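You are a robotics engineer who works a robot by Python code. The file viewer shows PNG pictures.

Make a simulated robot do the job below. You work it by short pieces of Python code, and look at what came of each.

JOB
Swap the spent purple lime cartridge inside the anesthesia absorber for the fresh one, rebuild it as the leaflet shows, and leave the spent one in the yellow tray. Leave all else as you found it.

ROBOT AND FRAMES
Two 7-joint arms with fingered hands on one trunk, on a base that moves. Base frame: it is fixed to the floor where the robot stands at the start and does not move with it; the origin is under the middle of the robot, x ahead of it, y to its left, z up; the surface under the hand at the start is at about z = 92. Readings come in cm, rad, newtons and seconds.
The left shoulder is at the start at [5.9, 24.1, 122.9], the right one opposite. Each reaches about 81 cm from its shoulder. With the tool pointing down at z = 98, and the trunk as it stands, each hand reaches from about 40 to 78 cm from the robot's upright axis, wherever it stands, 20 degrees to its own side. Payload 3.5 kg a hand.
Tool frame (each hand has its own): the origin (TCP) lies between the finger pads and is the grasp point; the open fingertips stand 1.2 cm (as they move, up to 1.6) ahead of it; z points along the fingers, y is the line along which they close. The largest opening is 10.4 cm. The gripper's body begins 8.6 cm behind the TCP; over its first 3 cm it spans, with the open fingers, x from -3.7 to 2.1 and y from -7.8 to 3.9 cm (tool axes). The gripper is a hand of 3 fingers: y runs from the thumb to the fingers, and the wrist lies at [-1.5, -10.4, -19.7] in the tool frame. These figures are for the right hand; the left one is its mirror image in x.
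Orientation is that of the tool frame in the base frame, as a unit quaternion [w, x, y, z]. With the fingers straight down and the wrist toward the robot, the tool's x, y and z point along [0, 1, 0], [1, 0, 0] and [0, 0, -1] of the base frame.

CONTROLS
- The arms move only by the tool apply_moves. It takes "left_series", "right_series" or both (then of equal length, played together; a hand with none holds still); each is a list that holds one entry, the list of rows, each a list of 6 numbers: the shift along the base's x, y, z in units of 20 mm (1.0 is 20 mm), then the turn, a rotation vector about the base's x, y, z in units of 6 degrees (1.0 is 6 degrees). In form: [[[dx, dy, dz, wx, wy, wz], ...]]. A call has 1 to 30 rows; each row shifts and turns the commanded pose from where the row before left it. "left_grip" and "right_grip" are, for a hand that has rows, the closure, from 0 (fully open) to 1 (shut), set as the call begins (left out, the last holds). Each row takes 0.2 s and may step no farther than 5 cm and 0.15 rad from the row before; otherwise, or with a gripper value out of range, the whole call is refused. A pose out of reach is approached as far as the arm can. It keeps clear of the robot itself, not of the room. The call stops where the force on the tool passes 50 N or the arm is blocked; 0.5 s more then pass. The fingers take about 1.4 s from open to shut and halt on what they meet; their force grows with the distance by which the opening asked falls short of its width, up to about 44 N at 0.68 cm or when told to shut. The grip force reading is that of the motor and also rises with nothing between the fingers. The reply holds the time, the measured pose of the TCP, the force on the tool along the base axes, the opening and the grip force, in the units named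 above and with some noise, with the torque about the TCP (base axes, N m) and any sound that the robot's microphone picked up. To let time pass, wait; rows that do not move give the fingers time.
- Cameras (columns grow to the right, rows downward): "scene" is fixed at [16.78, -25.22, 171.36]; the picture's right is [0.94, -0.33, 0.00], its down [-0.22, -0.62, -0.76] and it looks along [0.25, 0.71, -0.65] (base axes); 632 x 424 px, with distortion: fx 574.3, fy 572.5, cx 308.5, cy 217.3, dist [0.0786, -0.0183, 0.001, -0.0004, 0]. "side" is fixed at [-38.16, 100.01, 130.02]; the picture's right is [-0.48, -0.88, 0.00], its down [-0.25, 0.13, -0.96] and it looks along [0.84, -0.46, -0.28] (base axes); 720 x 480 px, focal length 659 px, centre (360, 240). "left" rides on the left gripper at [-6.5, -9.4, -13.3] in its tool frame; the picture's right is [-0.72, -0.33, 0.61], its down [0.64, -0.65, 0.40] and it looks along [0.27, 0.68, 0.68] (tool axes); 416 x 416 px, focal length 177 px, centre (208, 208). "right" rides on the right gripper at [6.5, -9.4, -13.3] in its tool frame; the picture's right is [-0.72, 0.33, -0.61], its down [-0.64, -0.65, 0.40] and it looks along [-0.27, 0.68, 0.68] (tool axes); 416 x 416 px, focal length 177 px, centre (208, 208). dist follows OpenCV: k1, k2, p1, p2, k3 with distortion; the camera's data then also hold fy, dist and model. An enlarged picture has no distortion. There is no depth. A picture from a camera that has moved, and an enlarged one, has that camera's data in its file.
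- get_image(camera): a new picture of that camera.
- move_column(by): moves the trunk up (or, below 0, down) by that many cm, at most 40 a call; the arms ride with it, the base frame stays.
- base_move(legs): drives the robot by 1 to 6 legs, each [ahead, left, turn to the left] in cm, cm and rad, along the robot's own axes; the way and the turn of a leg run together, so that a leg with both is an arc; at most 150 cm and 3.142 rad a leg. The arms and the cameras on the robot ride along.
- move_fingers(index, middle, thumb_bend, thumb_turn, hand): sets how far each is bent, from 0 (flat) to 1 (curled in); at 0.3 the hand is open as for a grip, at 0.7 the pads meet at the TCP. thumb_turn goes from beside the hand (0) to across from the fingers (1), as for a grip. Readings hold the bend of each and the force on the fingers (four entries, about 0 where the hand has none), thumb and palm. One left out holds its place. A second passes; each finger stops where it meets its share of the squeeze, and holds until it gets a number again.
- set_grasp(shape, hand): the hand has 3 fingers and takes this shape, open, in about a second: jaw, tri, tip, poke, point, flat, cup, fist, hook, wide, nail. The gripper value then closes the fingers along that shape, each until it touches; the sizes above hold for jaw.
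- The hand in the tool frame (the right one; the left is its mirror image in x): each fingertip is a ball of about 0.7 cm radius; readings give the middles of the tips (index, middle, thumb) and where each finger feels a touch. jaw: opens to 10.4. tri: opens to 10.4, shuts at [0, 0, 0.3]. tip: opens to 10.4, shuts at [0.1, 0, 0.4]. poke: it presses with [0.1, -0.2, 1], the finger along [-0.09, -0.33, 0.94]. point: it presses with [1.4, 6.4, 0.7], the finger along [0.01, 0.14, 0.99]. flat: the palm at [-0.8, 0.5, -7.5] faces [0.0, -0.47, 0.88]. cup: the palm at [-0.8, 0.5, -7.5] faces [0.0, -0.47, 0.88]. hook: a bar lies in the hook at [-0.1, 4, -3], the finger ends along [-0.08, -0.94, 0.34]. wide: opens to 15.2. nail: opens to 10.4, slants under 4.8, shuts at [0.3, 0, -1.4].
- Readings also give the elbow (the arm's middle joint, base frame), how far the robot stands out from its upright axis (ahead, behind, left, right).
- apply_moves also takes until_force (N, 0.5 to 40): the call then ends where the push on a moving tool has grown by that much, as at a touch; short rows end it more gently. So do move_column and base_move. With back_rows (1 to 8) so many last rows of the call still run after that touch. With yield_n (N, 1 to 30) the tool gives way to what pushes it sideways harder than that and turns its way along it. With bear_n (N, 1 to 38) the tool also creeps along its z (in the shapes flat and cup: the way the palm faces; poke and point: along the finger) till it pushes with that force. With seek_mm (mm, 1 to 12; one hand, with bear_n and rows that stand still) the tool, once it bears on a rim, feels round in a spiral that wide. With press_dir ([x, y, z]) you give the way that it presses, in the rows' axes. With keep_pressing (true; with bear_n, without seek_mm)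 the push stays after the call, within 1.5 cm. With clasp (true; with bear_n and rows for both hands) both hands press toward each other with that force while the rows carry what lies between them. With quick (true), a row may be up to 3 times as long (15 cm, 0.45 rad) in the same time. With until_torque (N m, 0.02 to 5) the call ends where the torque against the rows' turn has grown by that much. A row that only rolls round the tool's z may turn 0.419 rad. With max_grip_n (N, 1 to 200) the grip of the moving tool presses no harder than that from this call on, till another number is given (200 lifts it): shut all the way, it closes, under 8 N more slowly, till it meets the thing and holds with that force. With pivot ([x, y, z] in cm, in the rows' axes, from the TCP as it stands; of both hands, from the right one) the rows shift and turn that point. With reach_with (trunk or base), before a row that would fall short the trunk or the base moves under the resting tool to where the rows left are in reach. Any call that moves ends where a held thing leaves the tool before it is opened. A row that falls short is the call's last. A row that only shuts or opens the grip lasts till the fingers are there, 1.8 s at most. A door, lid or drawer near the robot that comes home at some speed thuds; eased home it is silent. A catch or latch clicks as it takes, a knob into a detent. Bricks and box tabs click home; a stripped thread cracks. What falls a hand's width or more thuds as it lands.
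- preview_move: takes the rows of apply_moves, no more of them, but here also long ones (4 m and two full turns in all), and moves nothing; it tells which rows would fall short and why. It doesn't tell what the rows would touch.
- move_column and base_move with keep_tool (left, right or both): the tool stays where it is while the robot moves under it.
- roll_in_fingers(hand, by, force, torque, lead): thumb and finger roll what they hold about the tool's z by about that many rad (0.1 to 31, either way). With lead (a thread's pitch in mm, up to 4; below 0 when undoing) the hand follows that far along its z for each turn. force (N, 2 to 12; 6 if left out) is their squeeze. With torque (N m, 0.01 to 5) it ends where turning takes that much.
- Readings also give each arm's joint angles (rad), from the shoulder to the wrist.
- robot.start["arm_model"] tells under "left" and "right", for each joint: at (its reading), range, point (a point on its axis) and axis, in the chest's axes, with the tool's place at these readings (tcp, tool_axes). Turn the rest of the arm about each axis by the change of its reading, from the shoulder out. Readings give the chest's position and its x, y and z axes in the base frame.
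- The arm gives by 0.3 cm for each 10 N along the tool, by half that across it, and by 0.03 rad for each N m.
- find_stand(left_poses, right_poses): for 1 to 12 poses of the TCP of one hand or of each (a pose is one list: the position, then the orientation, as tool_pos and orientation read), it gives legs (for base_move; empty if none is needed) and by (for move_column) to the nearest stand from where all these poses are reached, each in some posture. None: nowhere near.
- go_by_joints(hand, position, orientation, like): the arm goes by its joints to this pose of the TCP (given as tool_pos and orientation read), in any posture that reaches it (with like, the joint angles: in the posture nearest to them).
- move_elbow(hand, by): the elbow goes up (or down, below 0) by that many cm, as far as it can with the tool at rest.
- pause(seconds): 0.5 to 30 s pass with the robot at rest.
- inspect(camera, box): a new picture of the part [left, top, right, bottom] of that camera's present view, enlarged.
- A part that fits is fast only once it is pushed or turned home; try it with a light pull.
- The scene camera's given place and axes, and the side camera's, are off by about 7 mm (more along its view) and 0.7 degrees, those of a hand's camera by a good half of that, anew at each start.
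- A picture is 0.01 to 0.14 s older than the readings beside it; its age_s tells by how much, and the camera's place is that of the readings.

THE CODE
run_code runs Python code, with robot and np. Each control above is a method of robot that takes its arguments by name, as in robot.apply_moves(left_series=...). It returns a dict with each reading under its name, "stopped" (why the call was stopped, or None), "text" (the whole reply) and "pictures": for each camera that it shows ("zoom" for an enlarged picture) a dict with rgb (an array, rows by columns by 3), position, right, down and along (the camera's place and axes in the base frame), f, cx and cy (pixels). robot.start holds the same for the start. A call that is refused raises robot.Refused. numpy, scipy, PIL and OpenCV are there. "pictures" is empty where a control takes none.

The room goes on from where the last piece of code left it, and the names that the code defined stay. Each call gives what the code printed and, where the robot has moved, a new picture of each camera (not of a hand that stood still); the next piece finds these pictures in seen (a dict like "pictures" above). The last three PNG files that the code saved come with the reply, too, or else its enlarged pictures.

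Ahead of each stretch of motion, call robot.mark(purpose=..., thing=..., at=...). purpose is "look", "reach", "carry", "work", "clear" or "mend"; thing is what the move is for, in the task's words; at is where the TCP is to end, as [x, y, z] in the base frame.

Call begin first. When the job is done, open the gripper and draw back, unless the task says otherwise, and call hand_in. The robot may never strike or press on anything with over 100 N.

Request:
begin()

```text
The code runs in /workdir/runs/start0.
clock: 0.0
left_tool_pos: [45.51, 33.9, 118.04]
left_orientation: [0.0, 0.707, 0.707, 0.0]
left_force: [-0.2, 0.3, 0.7]
left_moment: [0.0, 0.0, 0.0]
left_finger_gap: 10.37
left_grip_force: 0.1
left_shape: jaw
left_bend: [0.3, 0.3, 0.3, 0.97]
left_finger forces: [0.0, 0.0, 0.0, 0.1, 0.1, 0.0]
left_fingertips: [[-0.61, 5.81, 0.36], [1.15, 5.87, 0.41], [-0.02, -5.9, 0.17]]
left_joint angles: [1.129, 0.927, -0.241, 2.07, 1.107, -2.007, 0.595]
left_elbow: [23.18, 47.68, 115.36]
right_tool_pos: [50.12, -1.36, 121.64]
right_orientation: [0.001, 0.707, 0.707, 0.001]
right_force: [0.2, 0.0, 1.1]
right_moment: [0.0, 0.0, -0.01]
right_finger_gap: 10.32
right_grip_force: 0.1
right_shape: jaw
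right_bend: [0.3, 0.3, 0.3, 0.97]
right_finger forces: [0.0, 0.1, 0.0, 0.0, 0.0, 0.1]
right_fingertips: [[0.62, 5.76, 0.29], [-1.1, 5.9, 0.42], [0.01, -5.83, 0.22]]
right_joint angles: [1.717, 0.134, -0.981, 1.628, 0.929, -2.011, 1.161]
right_elbow: [35.6, -25.84, 125.87]
trunk travel left (down, up): [-32.5, 42.9]
robot x, y, heading: [0.07, 0.06, 0.0]
stands out: [57.8, 24.0, 55.5, 32.3]
chest position: [3.93, 0.04, 123.06]
chest axes: [[0.9941, 0.0, -0.1082], [0.0, 1.0, 0.0], [0.1082, 0.0, 0.9941]]
at 0 s; pictures: scene, right, left, side
```

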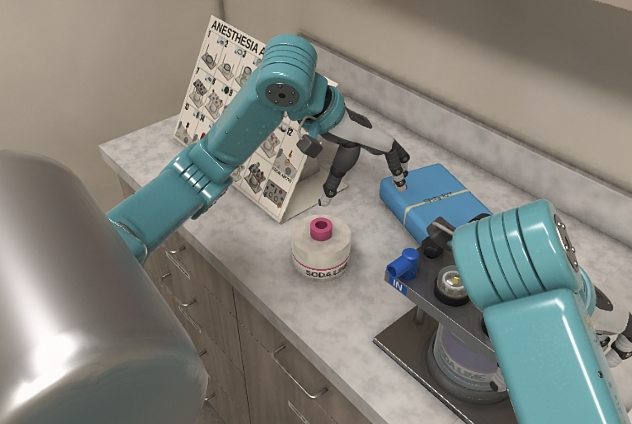

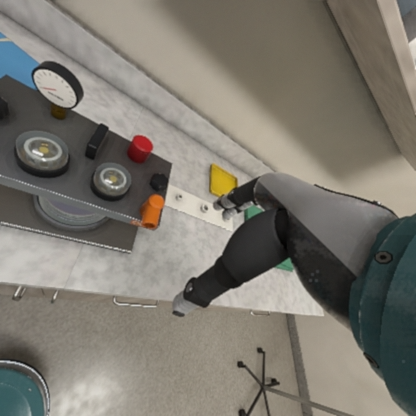

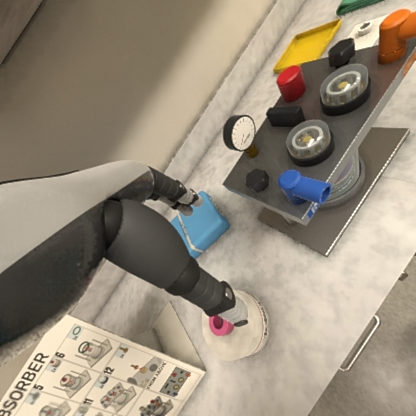

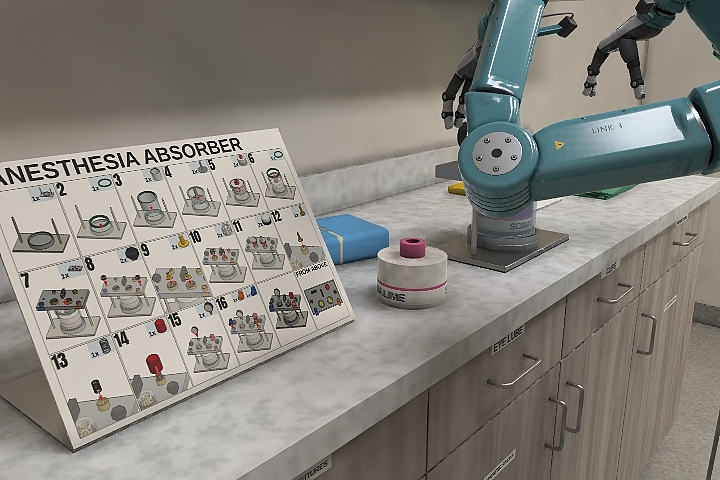

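```python
from PIL import Image
import cv2, os
def save(p,name):
    Image.fromarray(p['rgb'] if isinstance(p,dict) else p).save(name)
def zoom(cam,box,name=None):
    r=robot.inspect(camera=cam,box=list(box))
    p=r['pictures']['zoom']
    if name: save(p,name)
    return p
print(robot.start.keys())
print(robot.start['pictures']['scene'].keys())
z=zoom('side',[0,165,180,285],'a.png'); print(z['rgb'].shape)
z=zoom('side',[160,130,340,250],'b.png')
z=zoom('side',[10,240,190,360],'c.png')
```

```text
dict_keys(['stopped', 'text', 'clock', 'left_tool_pos', 'left_orientation', 'left_force', 'left_moment', 'left_finger_gap', 'left_grip_force', 'left_shape', 'left_bend', 'left_finger forces', 'left_fingertips', 'left_joint angles', 'left_elbow', 'right_tool_pos', 'right_orientation', 'right_force', 'right_moment', 'right_finger_gap', 'right_grip_force', 'right_shape', 'right_bend', 'right_finger forces', 'right_fingertips', 'right_joint angles', 'right_elbow', 'trunk travel left (down, up)', 'robot x, y, heading', 'stands out', 'chest position', 'chest axes', 'pictures', 'arm_model'])
dict_keys(['position', 'right', 'down', 'along', 'f', 'cx', 'cy', 'fy', 'dist', 'model', 'age_s', 'rgb'])
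(480, 720, 3)
at 0 s; pictures: a.png, b.png, c.png
```

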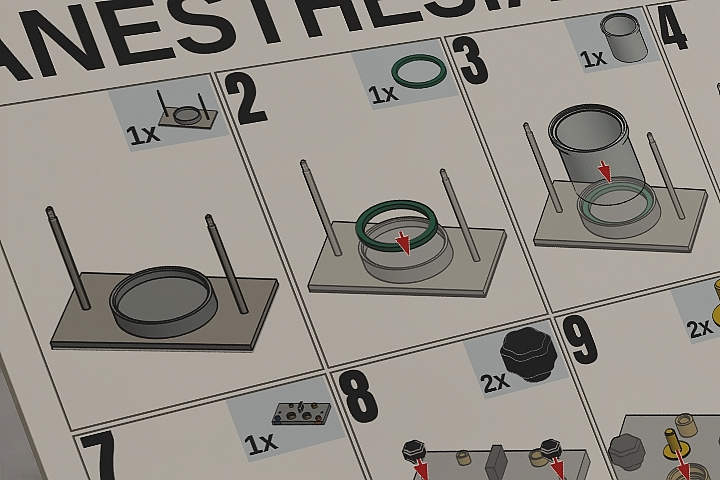

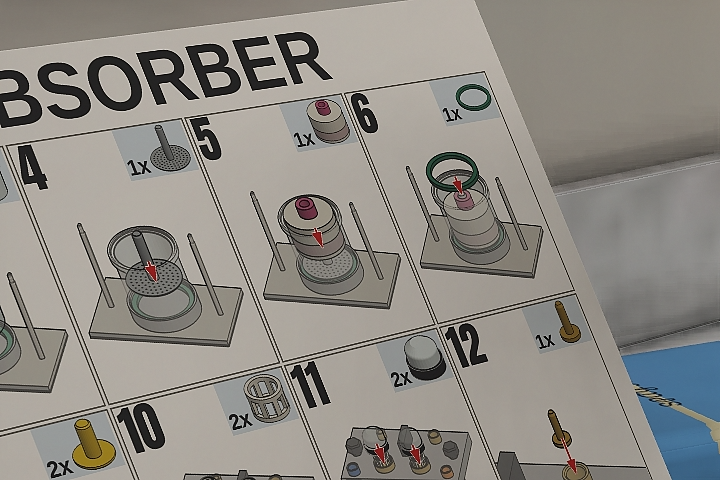

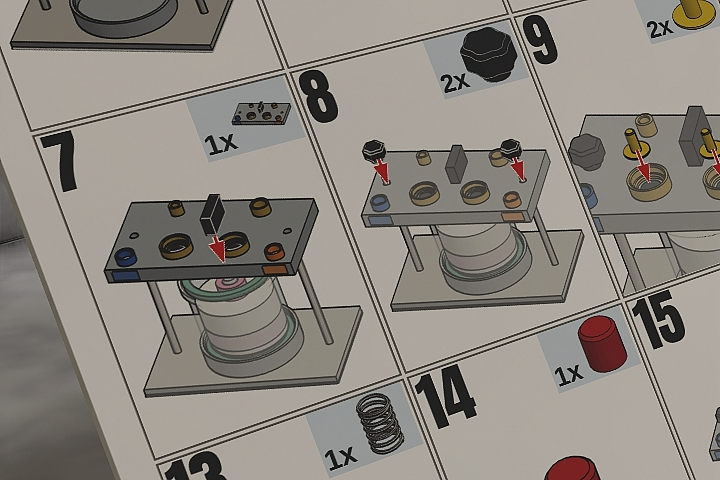

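```python
z=zoom('side',[170,195,350,315],'a.png')
z=zoom('side',[35,325,215,450],'b.png')
z=zoom('side',[180,255,360,375],'c.png')
```

```text
at 0 s; pictures: a.png, b.png, c.png
```

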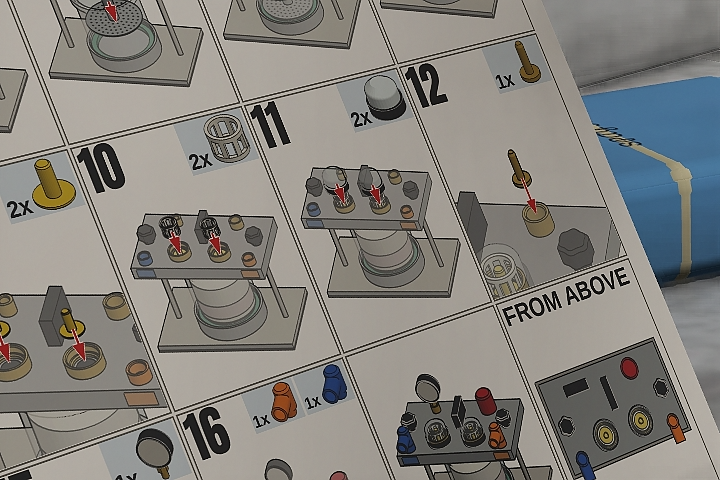

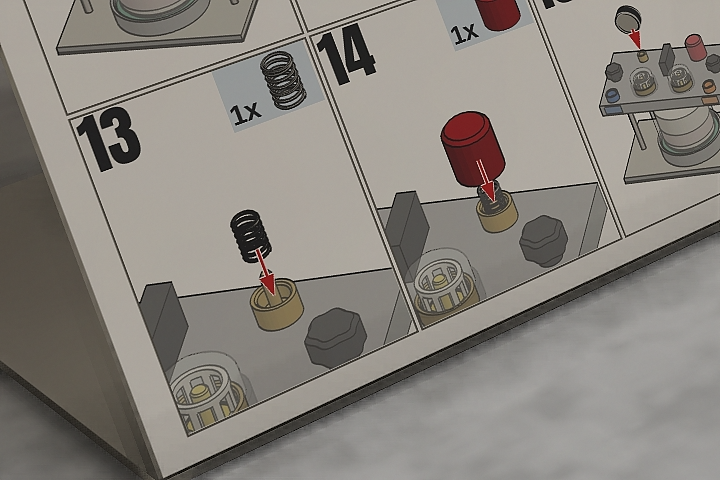

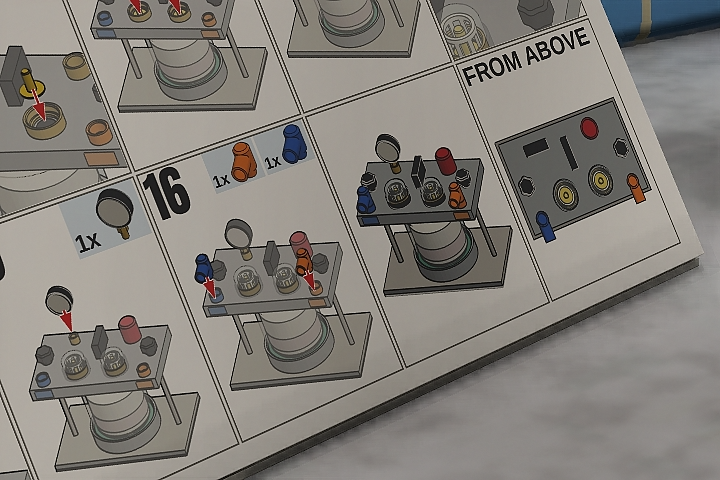

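```python
z=zoom('right',[0,40,190,230],'a.png')
z=zoom('right',[140,130,310,300],'b.png')
z=zoom('left',[210,0,416,260],'c.png')
```

```text
at 0 s; pictures: a.png, b.png, c.png
```

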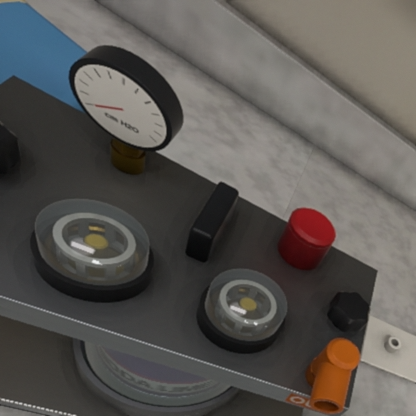

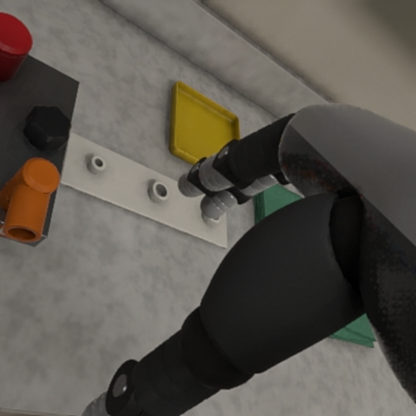

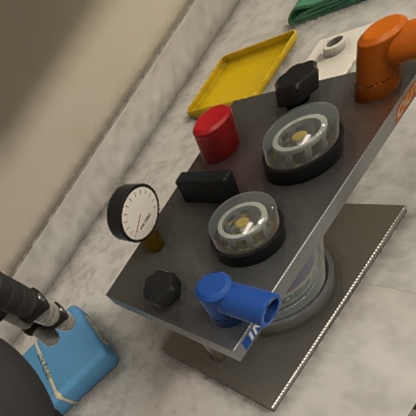

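```python
S0=robot.start['pictures']
for k,p in S0.items():
    print(k,{a:(np.round(b,3).tolist() if a not in('model',) else b) for a,b in p.items() if a!='rgb'})
z=zoom('scene',[365,210,545,424],'a.png'); print({a:b for a,b in z.items() if a!='rgb'})
z=zoom('scene',[270,200,380,290],'b.png')
z=zoom('side',[420,150,600,280],'c.png')
```

```text
scene {'position': [16.78, -25.22, 171.36], 'right': [0.944, -0.33, 0.0], 'down': [-0.216, -0.617, -0.756], 'along': [0.25, 0.714, -0.654], 'f': 574.3, 'cx': 308.5, 'cy': 217.3, 'fy': 572.5, 'dist': [0.079, -0.018, 0.001, -0.0, 0.0], 'model': 'radial', 'age_s': 0.12}
right {'position': [40.9, 5.21, 134.9], 'right': [0.326, -0.719, 0.614], 'down': [-0.653, -0.641, -0.404], 'along': [0.684, -0.269, -0.678], 'f': 176.9, 'cx': 208.0, 'cy': 208.0, 'age_s': 0.11}
left {'position': [35.97, 27.34, 131.28], 'right': [-0.326, -0.72, -0.613], 'down': [-0.654, 0.64, -0.404], 'along': [0.682, 0.269, -0.68], 'f': 176.9, 'cx': 208.0, 'cy': 208.0, 'age_s': 0.1}
side {'position': [-38.16, 100.01, 130.02], 'right': [-0.478, -0.878, 0.0], 'down': [-0.246, 0.134, -0.96], 'along': [0.843, -0.459, -0.28], 'f': 659.4, 'cx': 360.0, 'cy': 240.0, 'age_s': 0.124}
{'position': array([ 16.78, -25.22, 171.36]), 'right': array([ 0.9438, -0.3305,  0.    ]), 'down': array([-0.2162, -0.6172, -0.7565]), 'along': array([ 0.2501,  0.714 , -0.654 ]), 'f': 1139.8, 'cx': 28.5, 'cy': 14.4, 'age_s': 0.12}
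at 0 s; pictures: a.png, b.png, c.png
```

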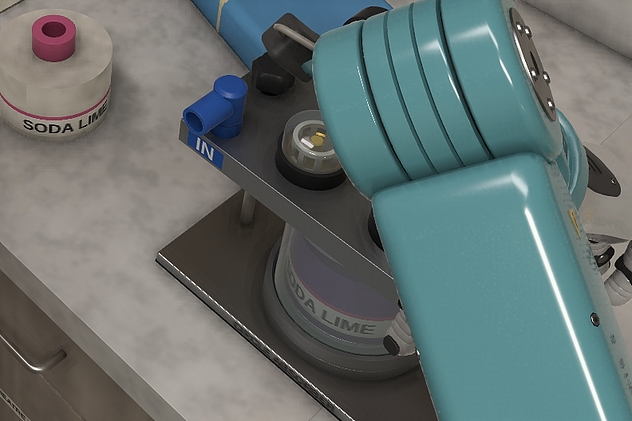

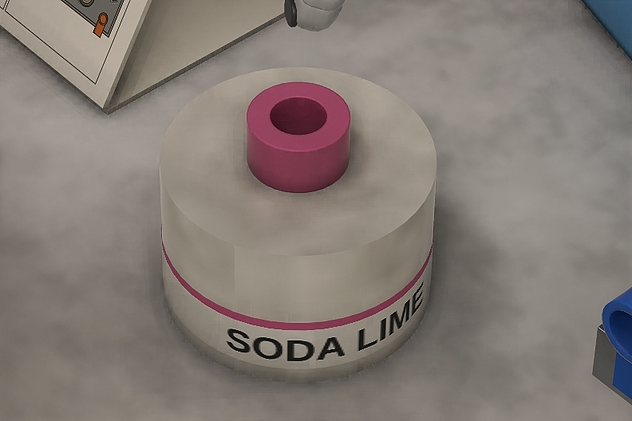

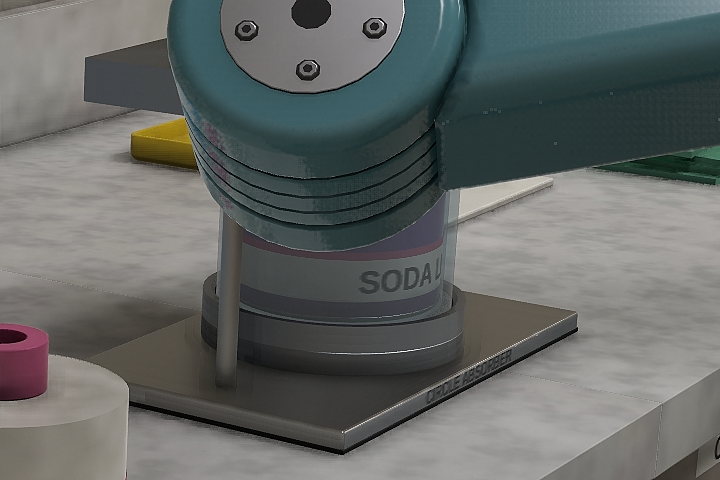

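```python
from scipy.spatial.transform import Rotation as Rot
from scipy.optimize import least_squares
np.set_printoptions(precision=2,suppress=True,linewidth=150)
def ray(p,u,v):
    f=p['f']; fy=p.get('fy',f)
    x=(u-p['cx'])/f; y=(v-p['cy'])/fy
    if 'dist' in p and p['dist'] is not None:
        K=np.array([[f,0,p['cx']],[0,fy,p['cy']],[0,0,1.]])
        x,y=cv2.undistortPoints(np.array([[[u,v]]],float),K,np.array(p['dist'],float))[0,0]
    d=np.array(p['right'])*x+np.array(p['down'])*y+np.array(p['along'])
    return np.array(p['position'],float),d/np.linalg.norm(d)
def onz(p,u,v,z):
    o,d=ray(p,u,v); return o+d*(z-o[2])/d[2]
def tri(*obs):
    A=np.zeros((3,3));b=np.zeros(3);R=[]
    for p,u,v in obs:
        o,d=ray(p,u,v);M=np.eye(3)-np.outer(d,d);A+=M;b+=M@o;R.append((o,M))
    X=np.linalg.solve(A,b)
    return X,np.array([np.linalg.norm(M@(X-o)) for o,M in R])
def proj(p,X):
    X=np.atleast_2d(np.array(X,float))-np.array(p['position'])
    c=np.stack([X@np.array(p['right']),X@np.array(p['down']),X@np.array(p['along'])],1)
    f=p['f']; fy=p.get('fy',f)
    if 'dist' in p and p['dist'] is not None:
        K=np.array([[f,0,p['cx']],[0,fy,p['cy']],[0,0,1.]])
        return cv2.projectPoints(c,np.zeros(3),np.zeros(3),K,np.array(p['dist'],float))[0][:,0]
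    return np.stack([p['cx']+f*c[:,0]/c[:,2],p['cy']+fy*c[:,1]/c[:,2]],1)
def up(p,name,s=2):
    im=cv2.resize(p['rgb'],None,fx=s,fy=s,interpolation=cv2.INTER_CUBIC)
    im=(255*(im/255.)**0.7).astype(np.uint8)
    save(im,name)
R1=zoom('right',[80,115,180,235]); up(R1,'a.png')
L1=zoom('left',[215,95,335,215]); up(L1,'b.png')
L2=zoom('left',[265,10,395,140]); up(L2,'c.png')
```

```text
at 0 s; pictures: a.png, b.png, c.png
```

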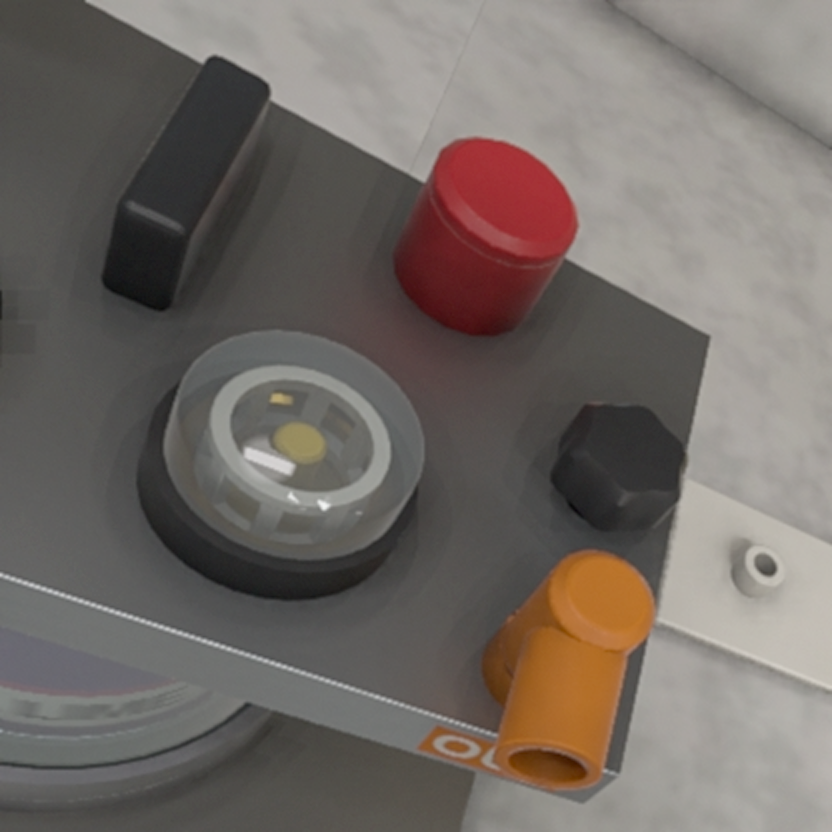

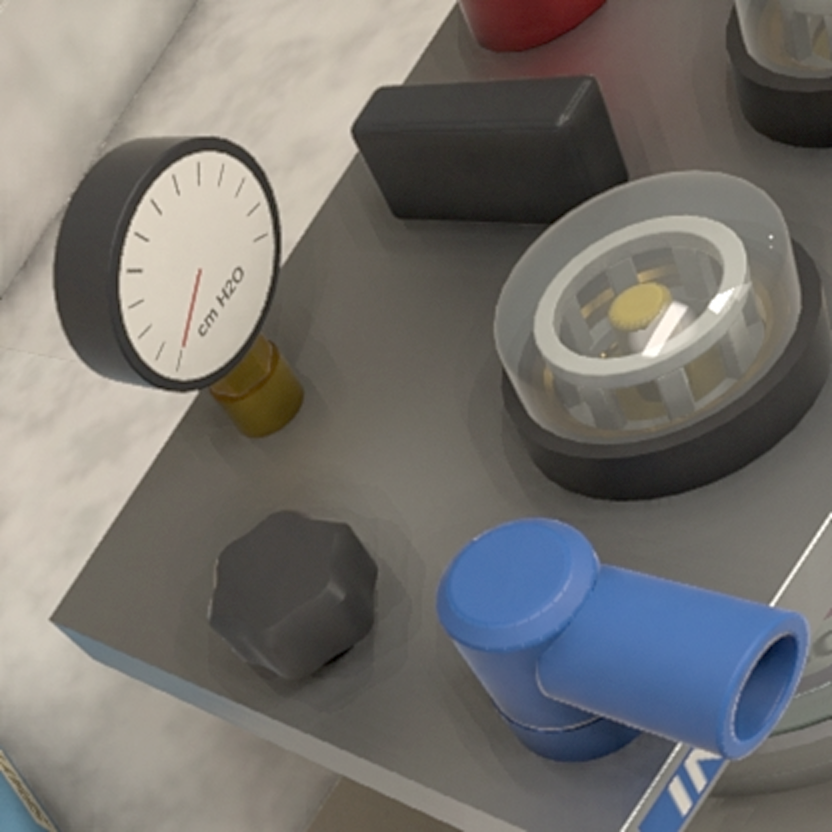

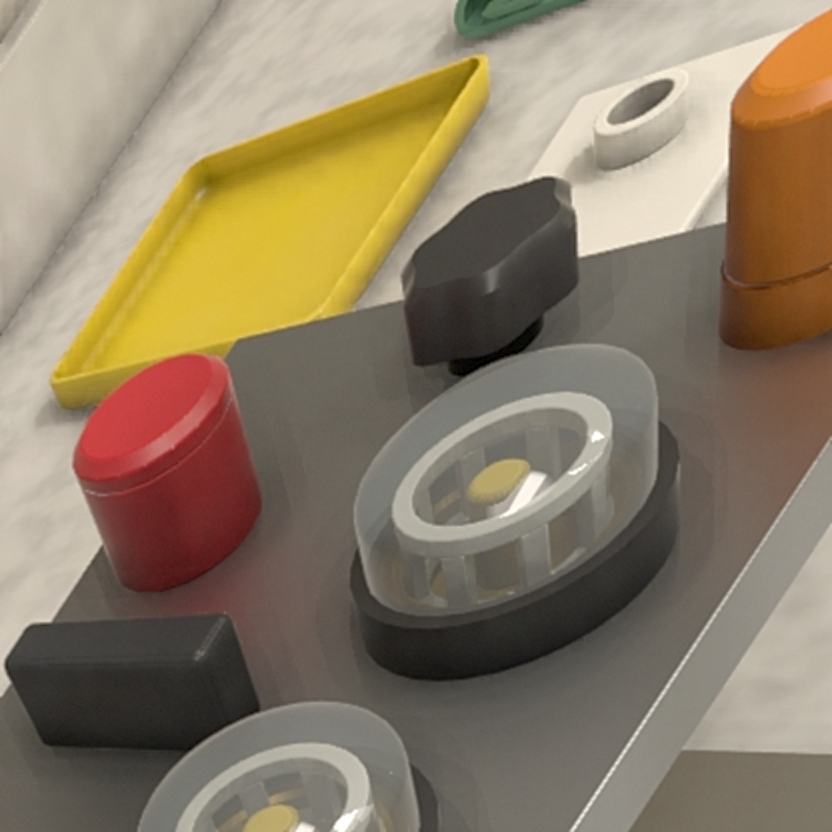

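```python
def h(p,u,v,s=2): return (p,(u+.5)/s-.5,(v+.5)/s-.5)
print('red top',*tri(h(R1,504,197),h(L2,152,415)))
print('valve R',*tri(h(R1,299,442),h(L2,499,480)))
print('knob R top',*tri(h(R1,627,452),h(L2,487,227)))
print('tab near top',*tri(h(R1,157,212),h(L1,582,86)))
print('tab far top',*tri(h(R1,238,72),h(L1,368,108)))
R2=zoom('right',[0,50,110,190]); up(R2,'a.png')
L3=zoom('left',[250,120,416,270]); up(L3,'b.png')
L4=zoom('left',[320,0,416,100]); up(L4,'c.png')
```

```text
red top [ 64.7   12.08 112.71] [0.21 0.21]
valve R [ 56.29  10.77 111.47] [0.01 0.01]
knob R top [ 61.55   6.01 112.13] [0.18 0.18]
tab near top [ 58.15  15.67 112.05] [0.09 0.09]
tab far top [ 63.02  17.72 111.7 ] [0.24 0.24]
at 0 s; pictures: a.png, b.png, c.png
```

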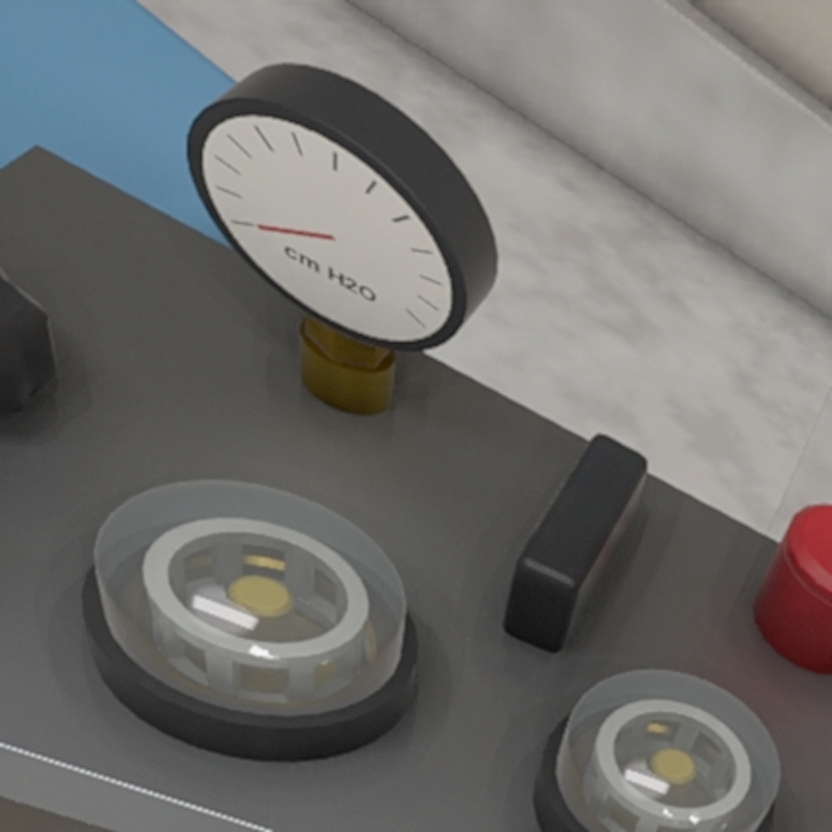

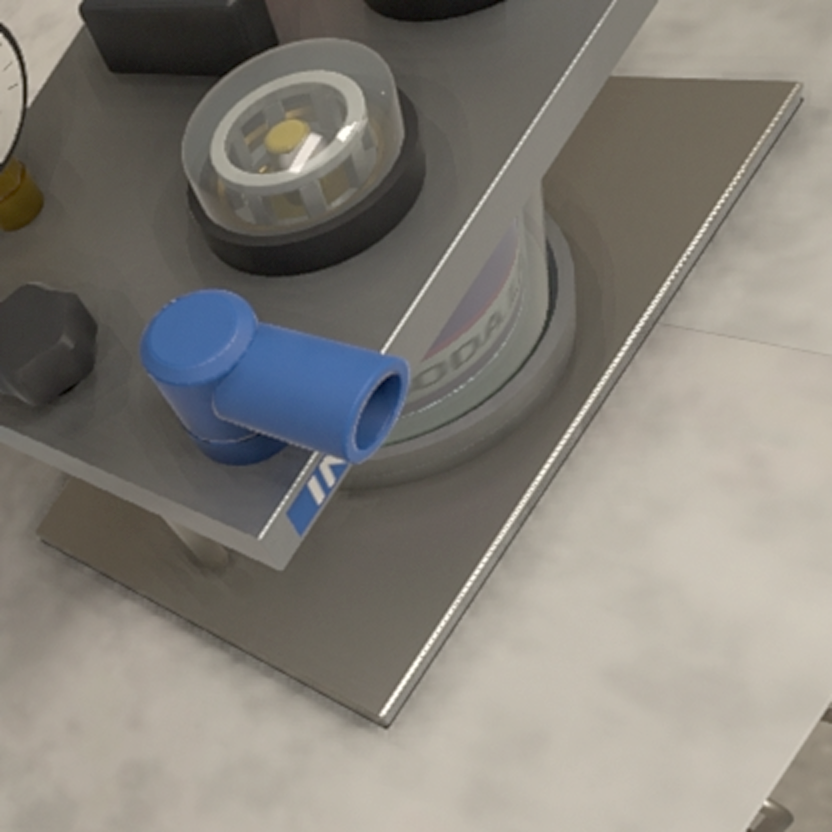

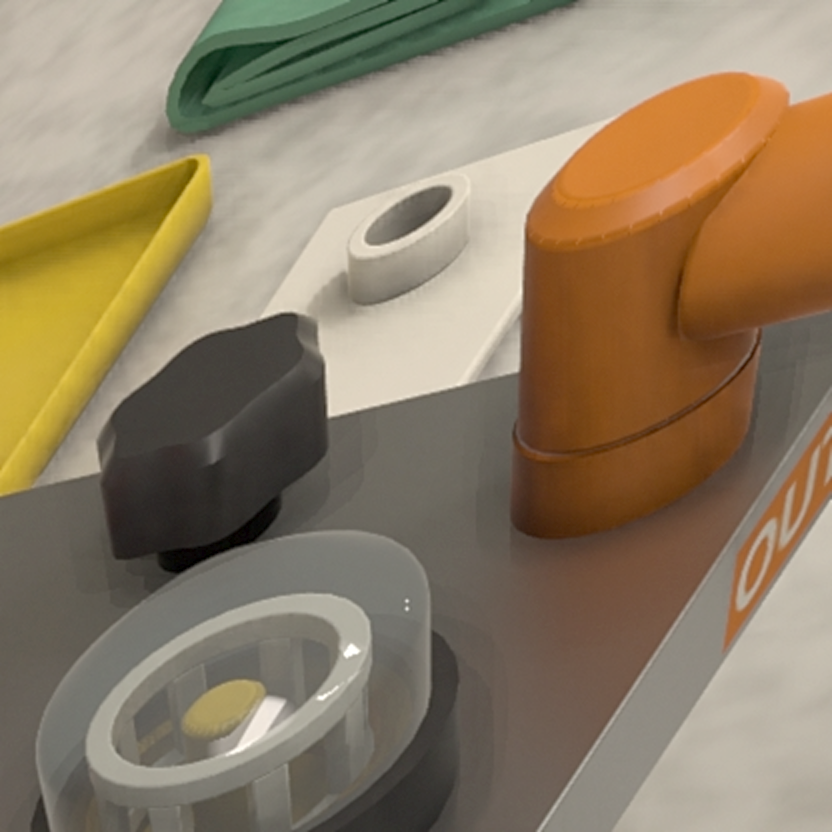

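```python
C1=zoom('scene',[375,215,485,325]); up(C1,'a.png')
D1=zoom('side',[430,150,610,280])
D2=zoom('side',[360,225,480,315]); up(D2,'b.png',1)
L5=zoom('left',[190,270,290,370]); up(L5,'c.png')
```

```text
at 0 s; pictures: a.png, b.png, c.png
```

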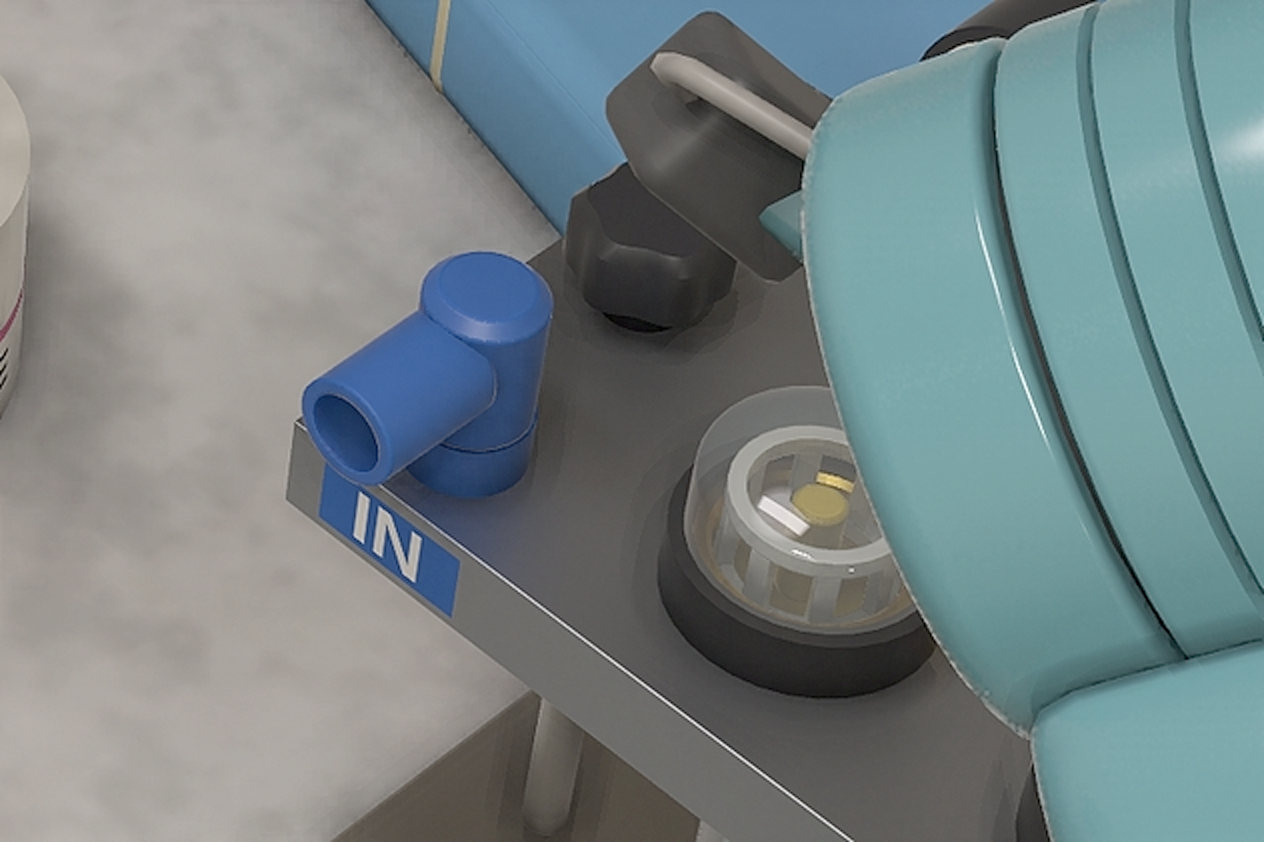

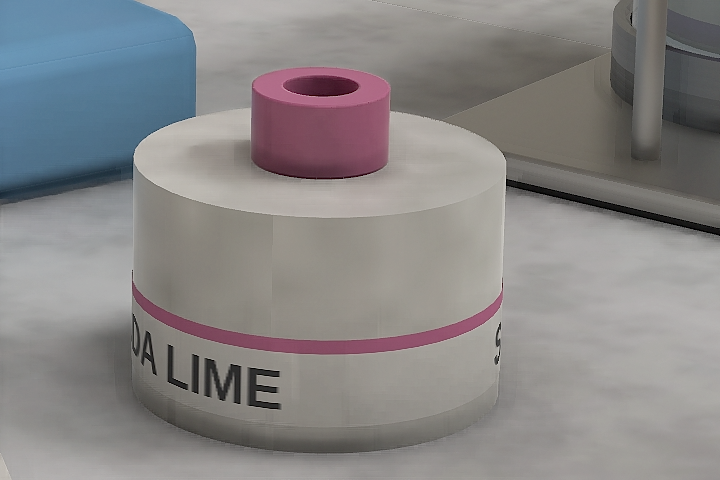

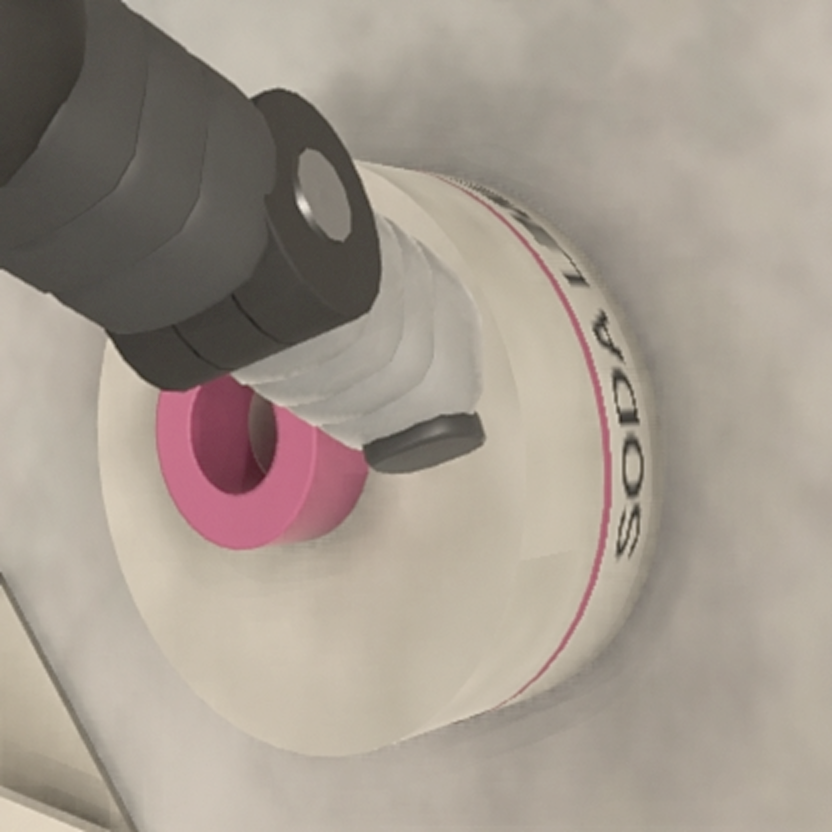

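```python
R3=zoom('right',[160,150,260,250]); up(R3,'a.png')
up(D1,'b.png',2)
C2=zoom('scene',[360,290,520,424]); up(C2,'c.png')
```

```text
at 0 s; pictures: a.png, b.png, c.png
```

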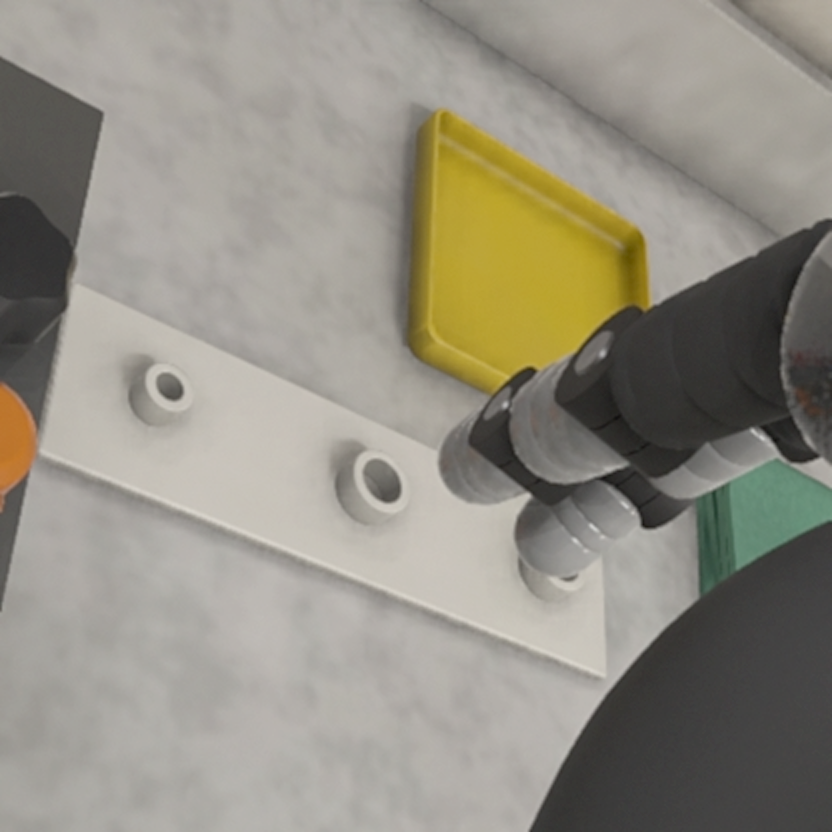

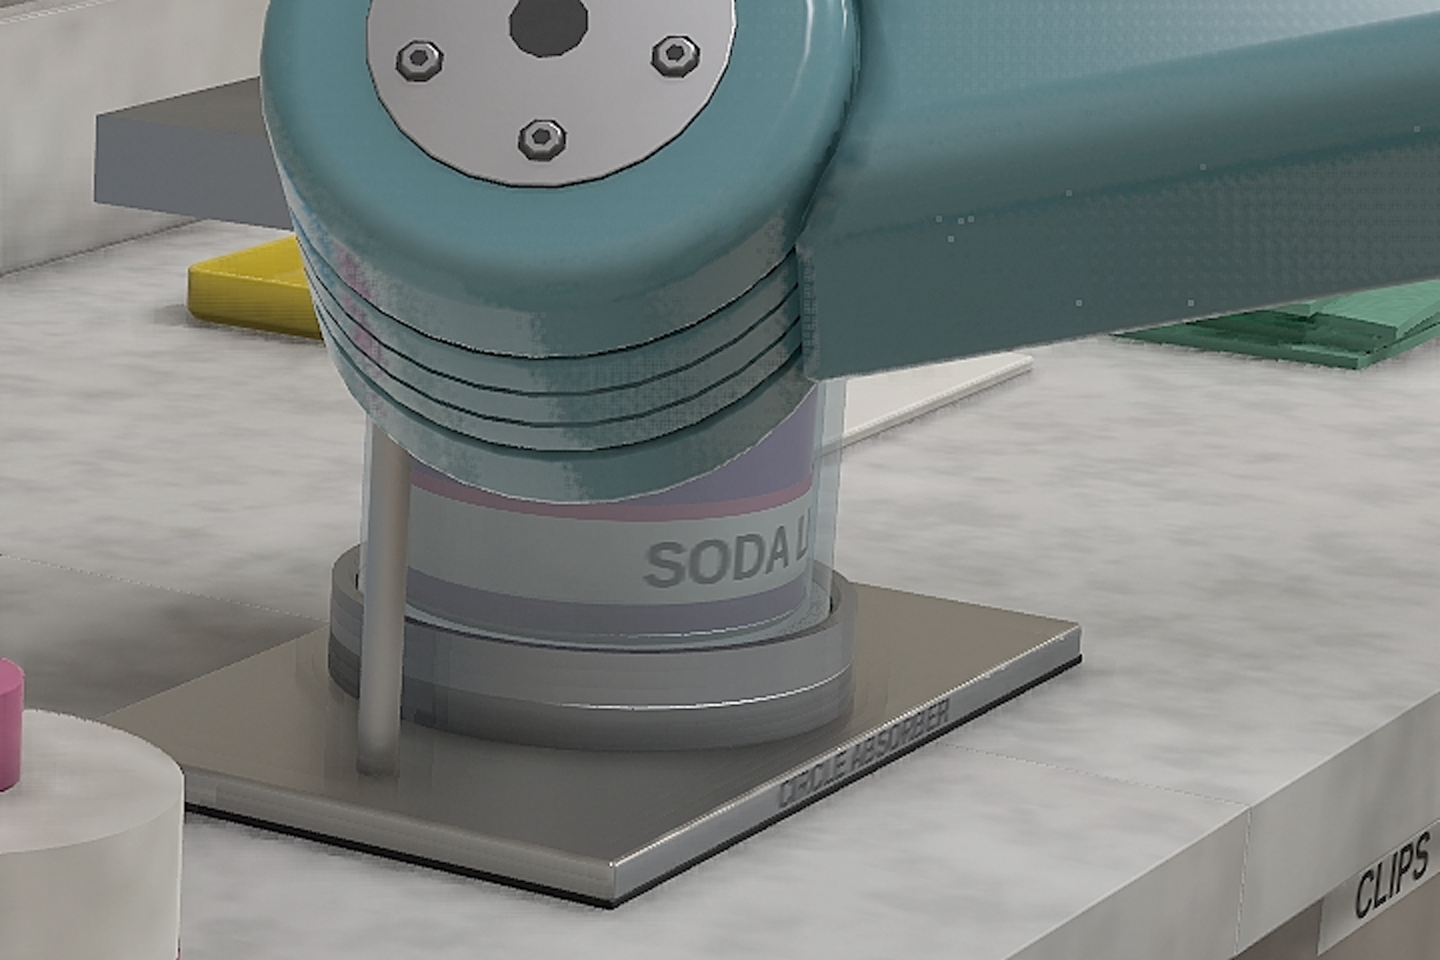

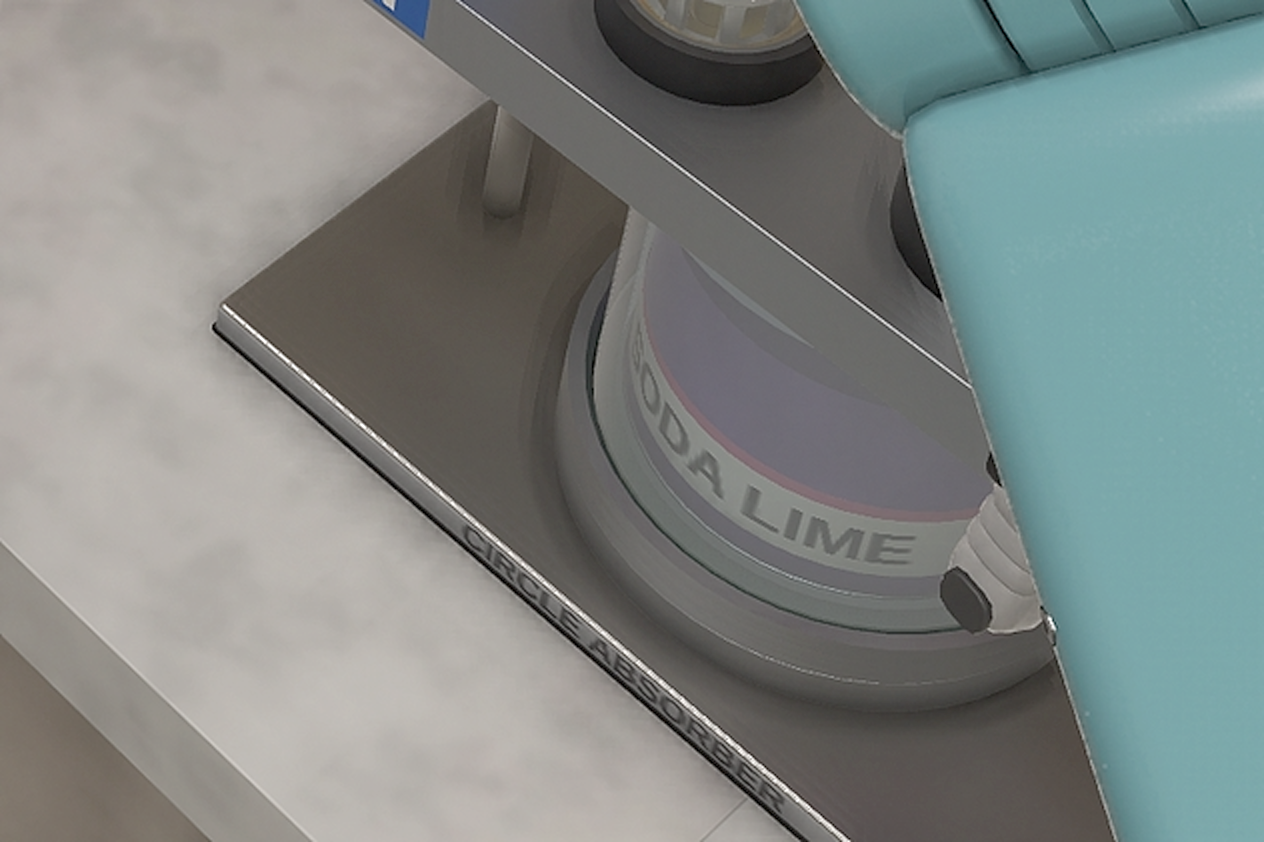

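```python
for p in (R1,R2,R3): p['cam']='right'
for p in (L1,L2,L3,L4,L5): p['cam']='left'
for p in (C1,C2): p['cam']='scene'
for p in (D1,D2): p['cam']='side'
def zoom(cam,box,name=None,s=2):
    r=robot.inspect(camera=cam,box=[float(b) for b in box])
    p=r['pictures']['zoom']; p['cam']=cam
    if name: up(p,name,s)
    return p
C3=zoom('scene',[270,200,380,290])
R4=zoom('right',[20,180,150,310],'a.png')
R5=zoom('right',[230,190,330,290],'b.png')
CAMS=['scene','side','left','right']
CAL={c:np.zeros(6) for c in CAMS}
def corr(p,cal=None):
    e=(cal or CAL)[p['cam']]
    M=np.stack([p['right'],p['down'],p['along']],1).astype(float)
    q=dict(p); q['position']=np.array(p['position'])+M@e[:3]
    M2=M@Rot.from_rotvec(e[3:]).as_matrix()
    q['right'],q['down'],q['along']=M2.T
    return q
OBS={}
def ob(n,p,u,v,s=2): OBS.setdefault(n,[]).append(h(p,u,v,s))
ob('red',R1,504,197);ob('red',L2,152,415)
ob('valveR',R1,299,442);ob('valveR',L2,499,480);ob('valveR',R2,672,766);ob('valveR',L4,223,709)
ob('valveL',R2,260,596);ob('valveL',L1,640,306);ob('valveL',C1,820,505)
ob('knobR',R1,627,452);ob('knobR',L2,487,227);ob('knobR',L4,207,381)
ob('knobL',L1,277,579);ob('knobL',C1,651,210)
ob('hFL',R2,37,146);ob('hFL',L1,52,621);ob('hFL',D1,97,115)
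ob('hNL',L3,260,538);ob('hNL',C1,297,421)
ob('hNLb',L3,281,571);ob('hNLb',C1,286,498)
ob('hFR',R1,709,336);ob('hFR',L2,237,339)
ob('bNL',L3,383,714);ob('bNL',C2,223,305);ob('bNL',D1,613,863)
ob('bNR',L3,800,84);ob('bNR',D1,1079,625)
ob('gauge',R2,333,238);ob('gauge',L1,201,269)
ob('blue',L1,516,575);ob('blue',C1,488,287)
ob('bluemouth',L1,766,687);ob('bluemouth',C1,345,432)
ob('orange',R1,603,596);ob('orange',L4,655,142)
ob('fresh',C3,298,116,1);ob('fresh',D2,321,86,1);ob('fresh',L5,235,428)
ob('trayFL',R3,441,113);ob('trayFL',L2,54,379);ob('trayFL',D1,192,267)
ob('trayFR',R3,643,235);ob('trayFR',L2,198,163)
ob('stripNR',R3,606,673);ob('stripNR',D1,1032,357)
KNOWN={}
def bundle(verbose=True):
    names=list(OBS)
    X0=[tri(*[(corr(p),u,v) for p,u,v in OBS[n]])[0] if n not in KNOWN else np.array(KNOWN[n][0]) for n in names]
    sig={'scene':[.4,.4,.6]+[.008]*3,'side':[.4,.4,.6]+[.008]*3,'left':[.22,.22,.3]+[.0045]*3,'right':[.22,.22,.3]+[.0045]*3}
    def res(x):
        cal={c:x[6*i:6*i+6] for i,c in enumerate(CAMS)}
        r=[cal[c]/np.array(sig[c]) for c in CAMS]
        cache={}
        for i,n in enumerate(names):
            X=x[24+3*i:27+3*i]
            for p,u,v in OBS[n]:
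                if id(p) not in cache: cache[id(p)]=corr(p,cal)
                q=cache[id(p)]
                d=np.linalg.norm(X-q['position'])
                s=np.hypot(1.0,0.05*q['f']/d)
                r.append((proj(q,X)[0]-[u,v])/s)
            if n in KNOWN: r.append((X-KNOWN[n][0])/np.array(KNOWN[n][1]))
        return np.concatenate(r)
    x0=np.concatenate([CAL[c] for c in CAMS]+X0)
    s=least_squares(res,x0,loss='soft_l1',f_scale=2)
    cov=np.linalg.inv(s.jac.T@s.jac); sd=np.sqrt(np.diag(cov))
    for i,c in enumerate(CAMS): CAL[c]=s.x[6*i:6*i+6]
    P={n:s.x[24+3*i:27+3*i] for i,n in enumerate(names)}
    if verbose:
        for c in CAMS: print(c,CAL[c][:3],np.degrees(CAL[c][3:]))
        for i,n in enumerate(names):
            e=[np.linalg.norm(np.cross(P[n]-ray(corr(p),u,v)[0],ray(corr(p),u,v)[1])) for p,u,v in OBS[n]]
            print(n,P[n],'sd',sd[24+3*i:27+3*i],'err',np.array(e))
    return P
P=bundle()
```

```text
scene [-0.14  0.53  0.05] [-0.53 -0.26  0.02]
side [-0.09 -0.07 -0.11] [-0.12 -0.1  -0.3 ]
left [ 0.25 -0.05  0.46] [ 0.08 -0.22 -0.11]
right [ 0.07 -0.26 -1.31] [-0.15 -0.11  0.1 ]
red [ 64.26  12.61 113.12] sd [0.36 0.21 0.34] err [0. 0.]
valveR [ 55.89  11.38 111.86] sd [0.31 0.2  0.33] err [0.02 0.01 0.   0.01]
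valveL [ 52.97  18.83 111.8 ] sd [0.29 0.2  0.32] err [0.02 0.01 0.02]
knobR [ 61.48   6.5  112.26] sd [0.36 0.22 0.35] err [0.14 0.04 0.03]
knobL [ 53.69  26.6  111.85] sd [0.3  0.21 0.33] err [0.02 0.03]
hFL [ 60.1   31.33 109.31] sd [0.31 0.22 0.32] err [0.01 0.03 0.01]
hNL [ 46.06  25.79 109.45] sd [0.27 0.21 0.33] err [0.01 0.01]
hNLb [ 46.05  25.83 107.24] sd [0.28 0.21 0.34] err [0.   0.01]
hFR [ 69.53   7.1  109.57] sd [0.41 0.23 0.37] err [0.01 0.02]
bNL [45.57 25.91 93.34] sd [0.29 0.22 0.37] err [0.02 0.03 0.02]
bNR [55.36  1.11 93.46] sd [0.37 0.31 0.46] err [0.01 0.02]
gauge [ 59.46  23.52 114.41] sd [0.32 0.21 0.31] err [0.01 0.02]
blue [ 48.64  24.02 113.84] sd [0.28 0.2  0.31] err [0.03 0.04]
bluemouth [ 45.34  22.76 112.45] sd [0.27 0.2  0.31] err [0.01 0.01]
orange [ 56.29   4.75 113.9 ] sd [0.33 0.22 0.34] err [0.01 0.01]
fresh [ 43.7   46.59 101.34] sd [0.28 0.24 0.32] err [0.02 0.02 0.04]
trayFL [104.04  -3.91  94.05] sd [0.74 0.38 0.52] err [0.03 0.01 0.03]
trayFR [109.3  -17.28  94.09] sd [1.06 0.58 0.65] err [0.08 0.07]
stripNR [ 82.98 -24.52  92.83] sd [0.68 0.56 0.6 ] err [0.07 0.04]
at 0 s; pictures: a.png, b.png
```

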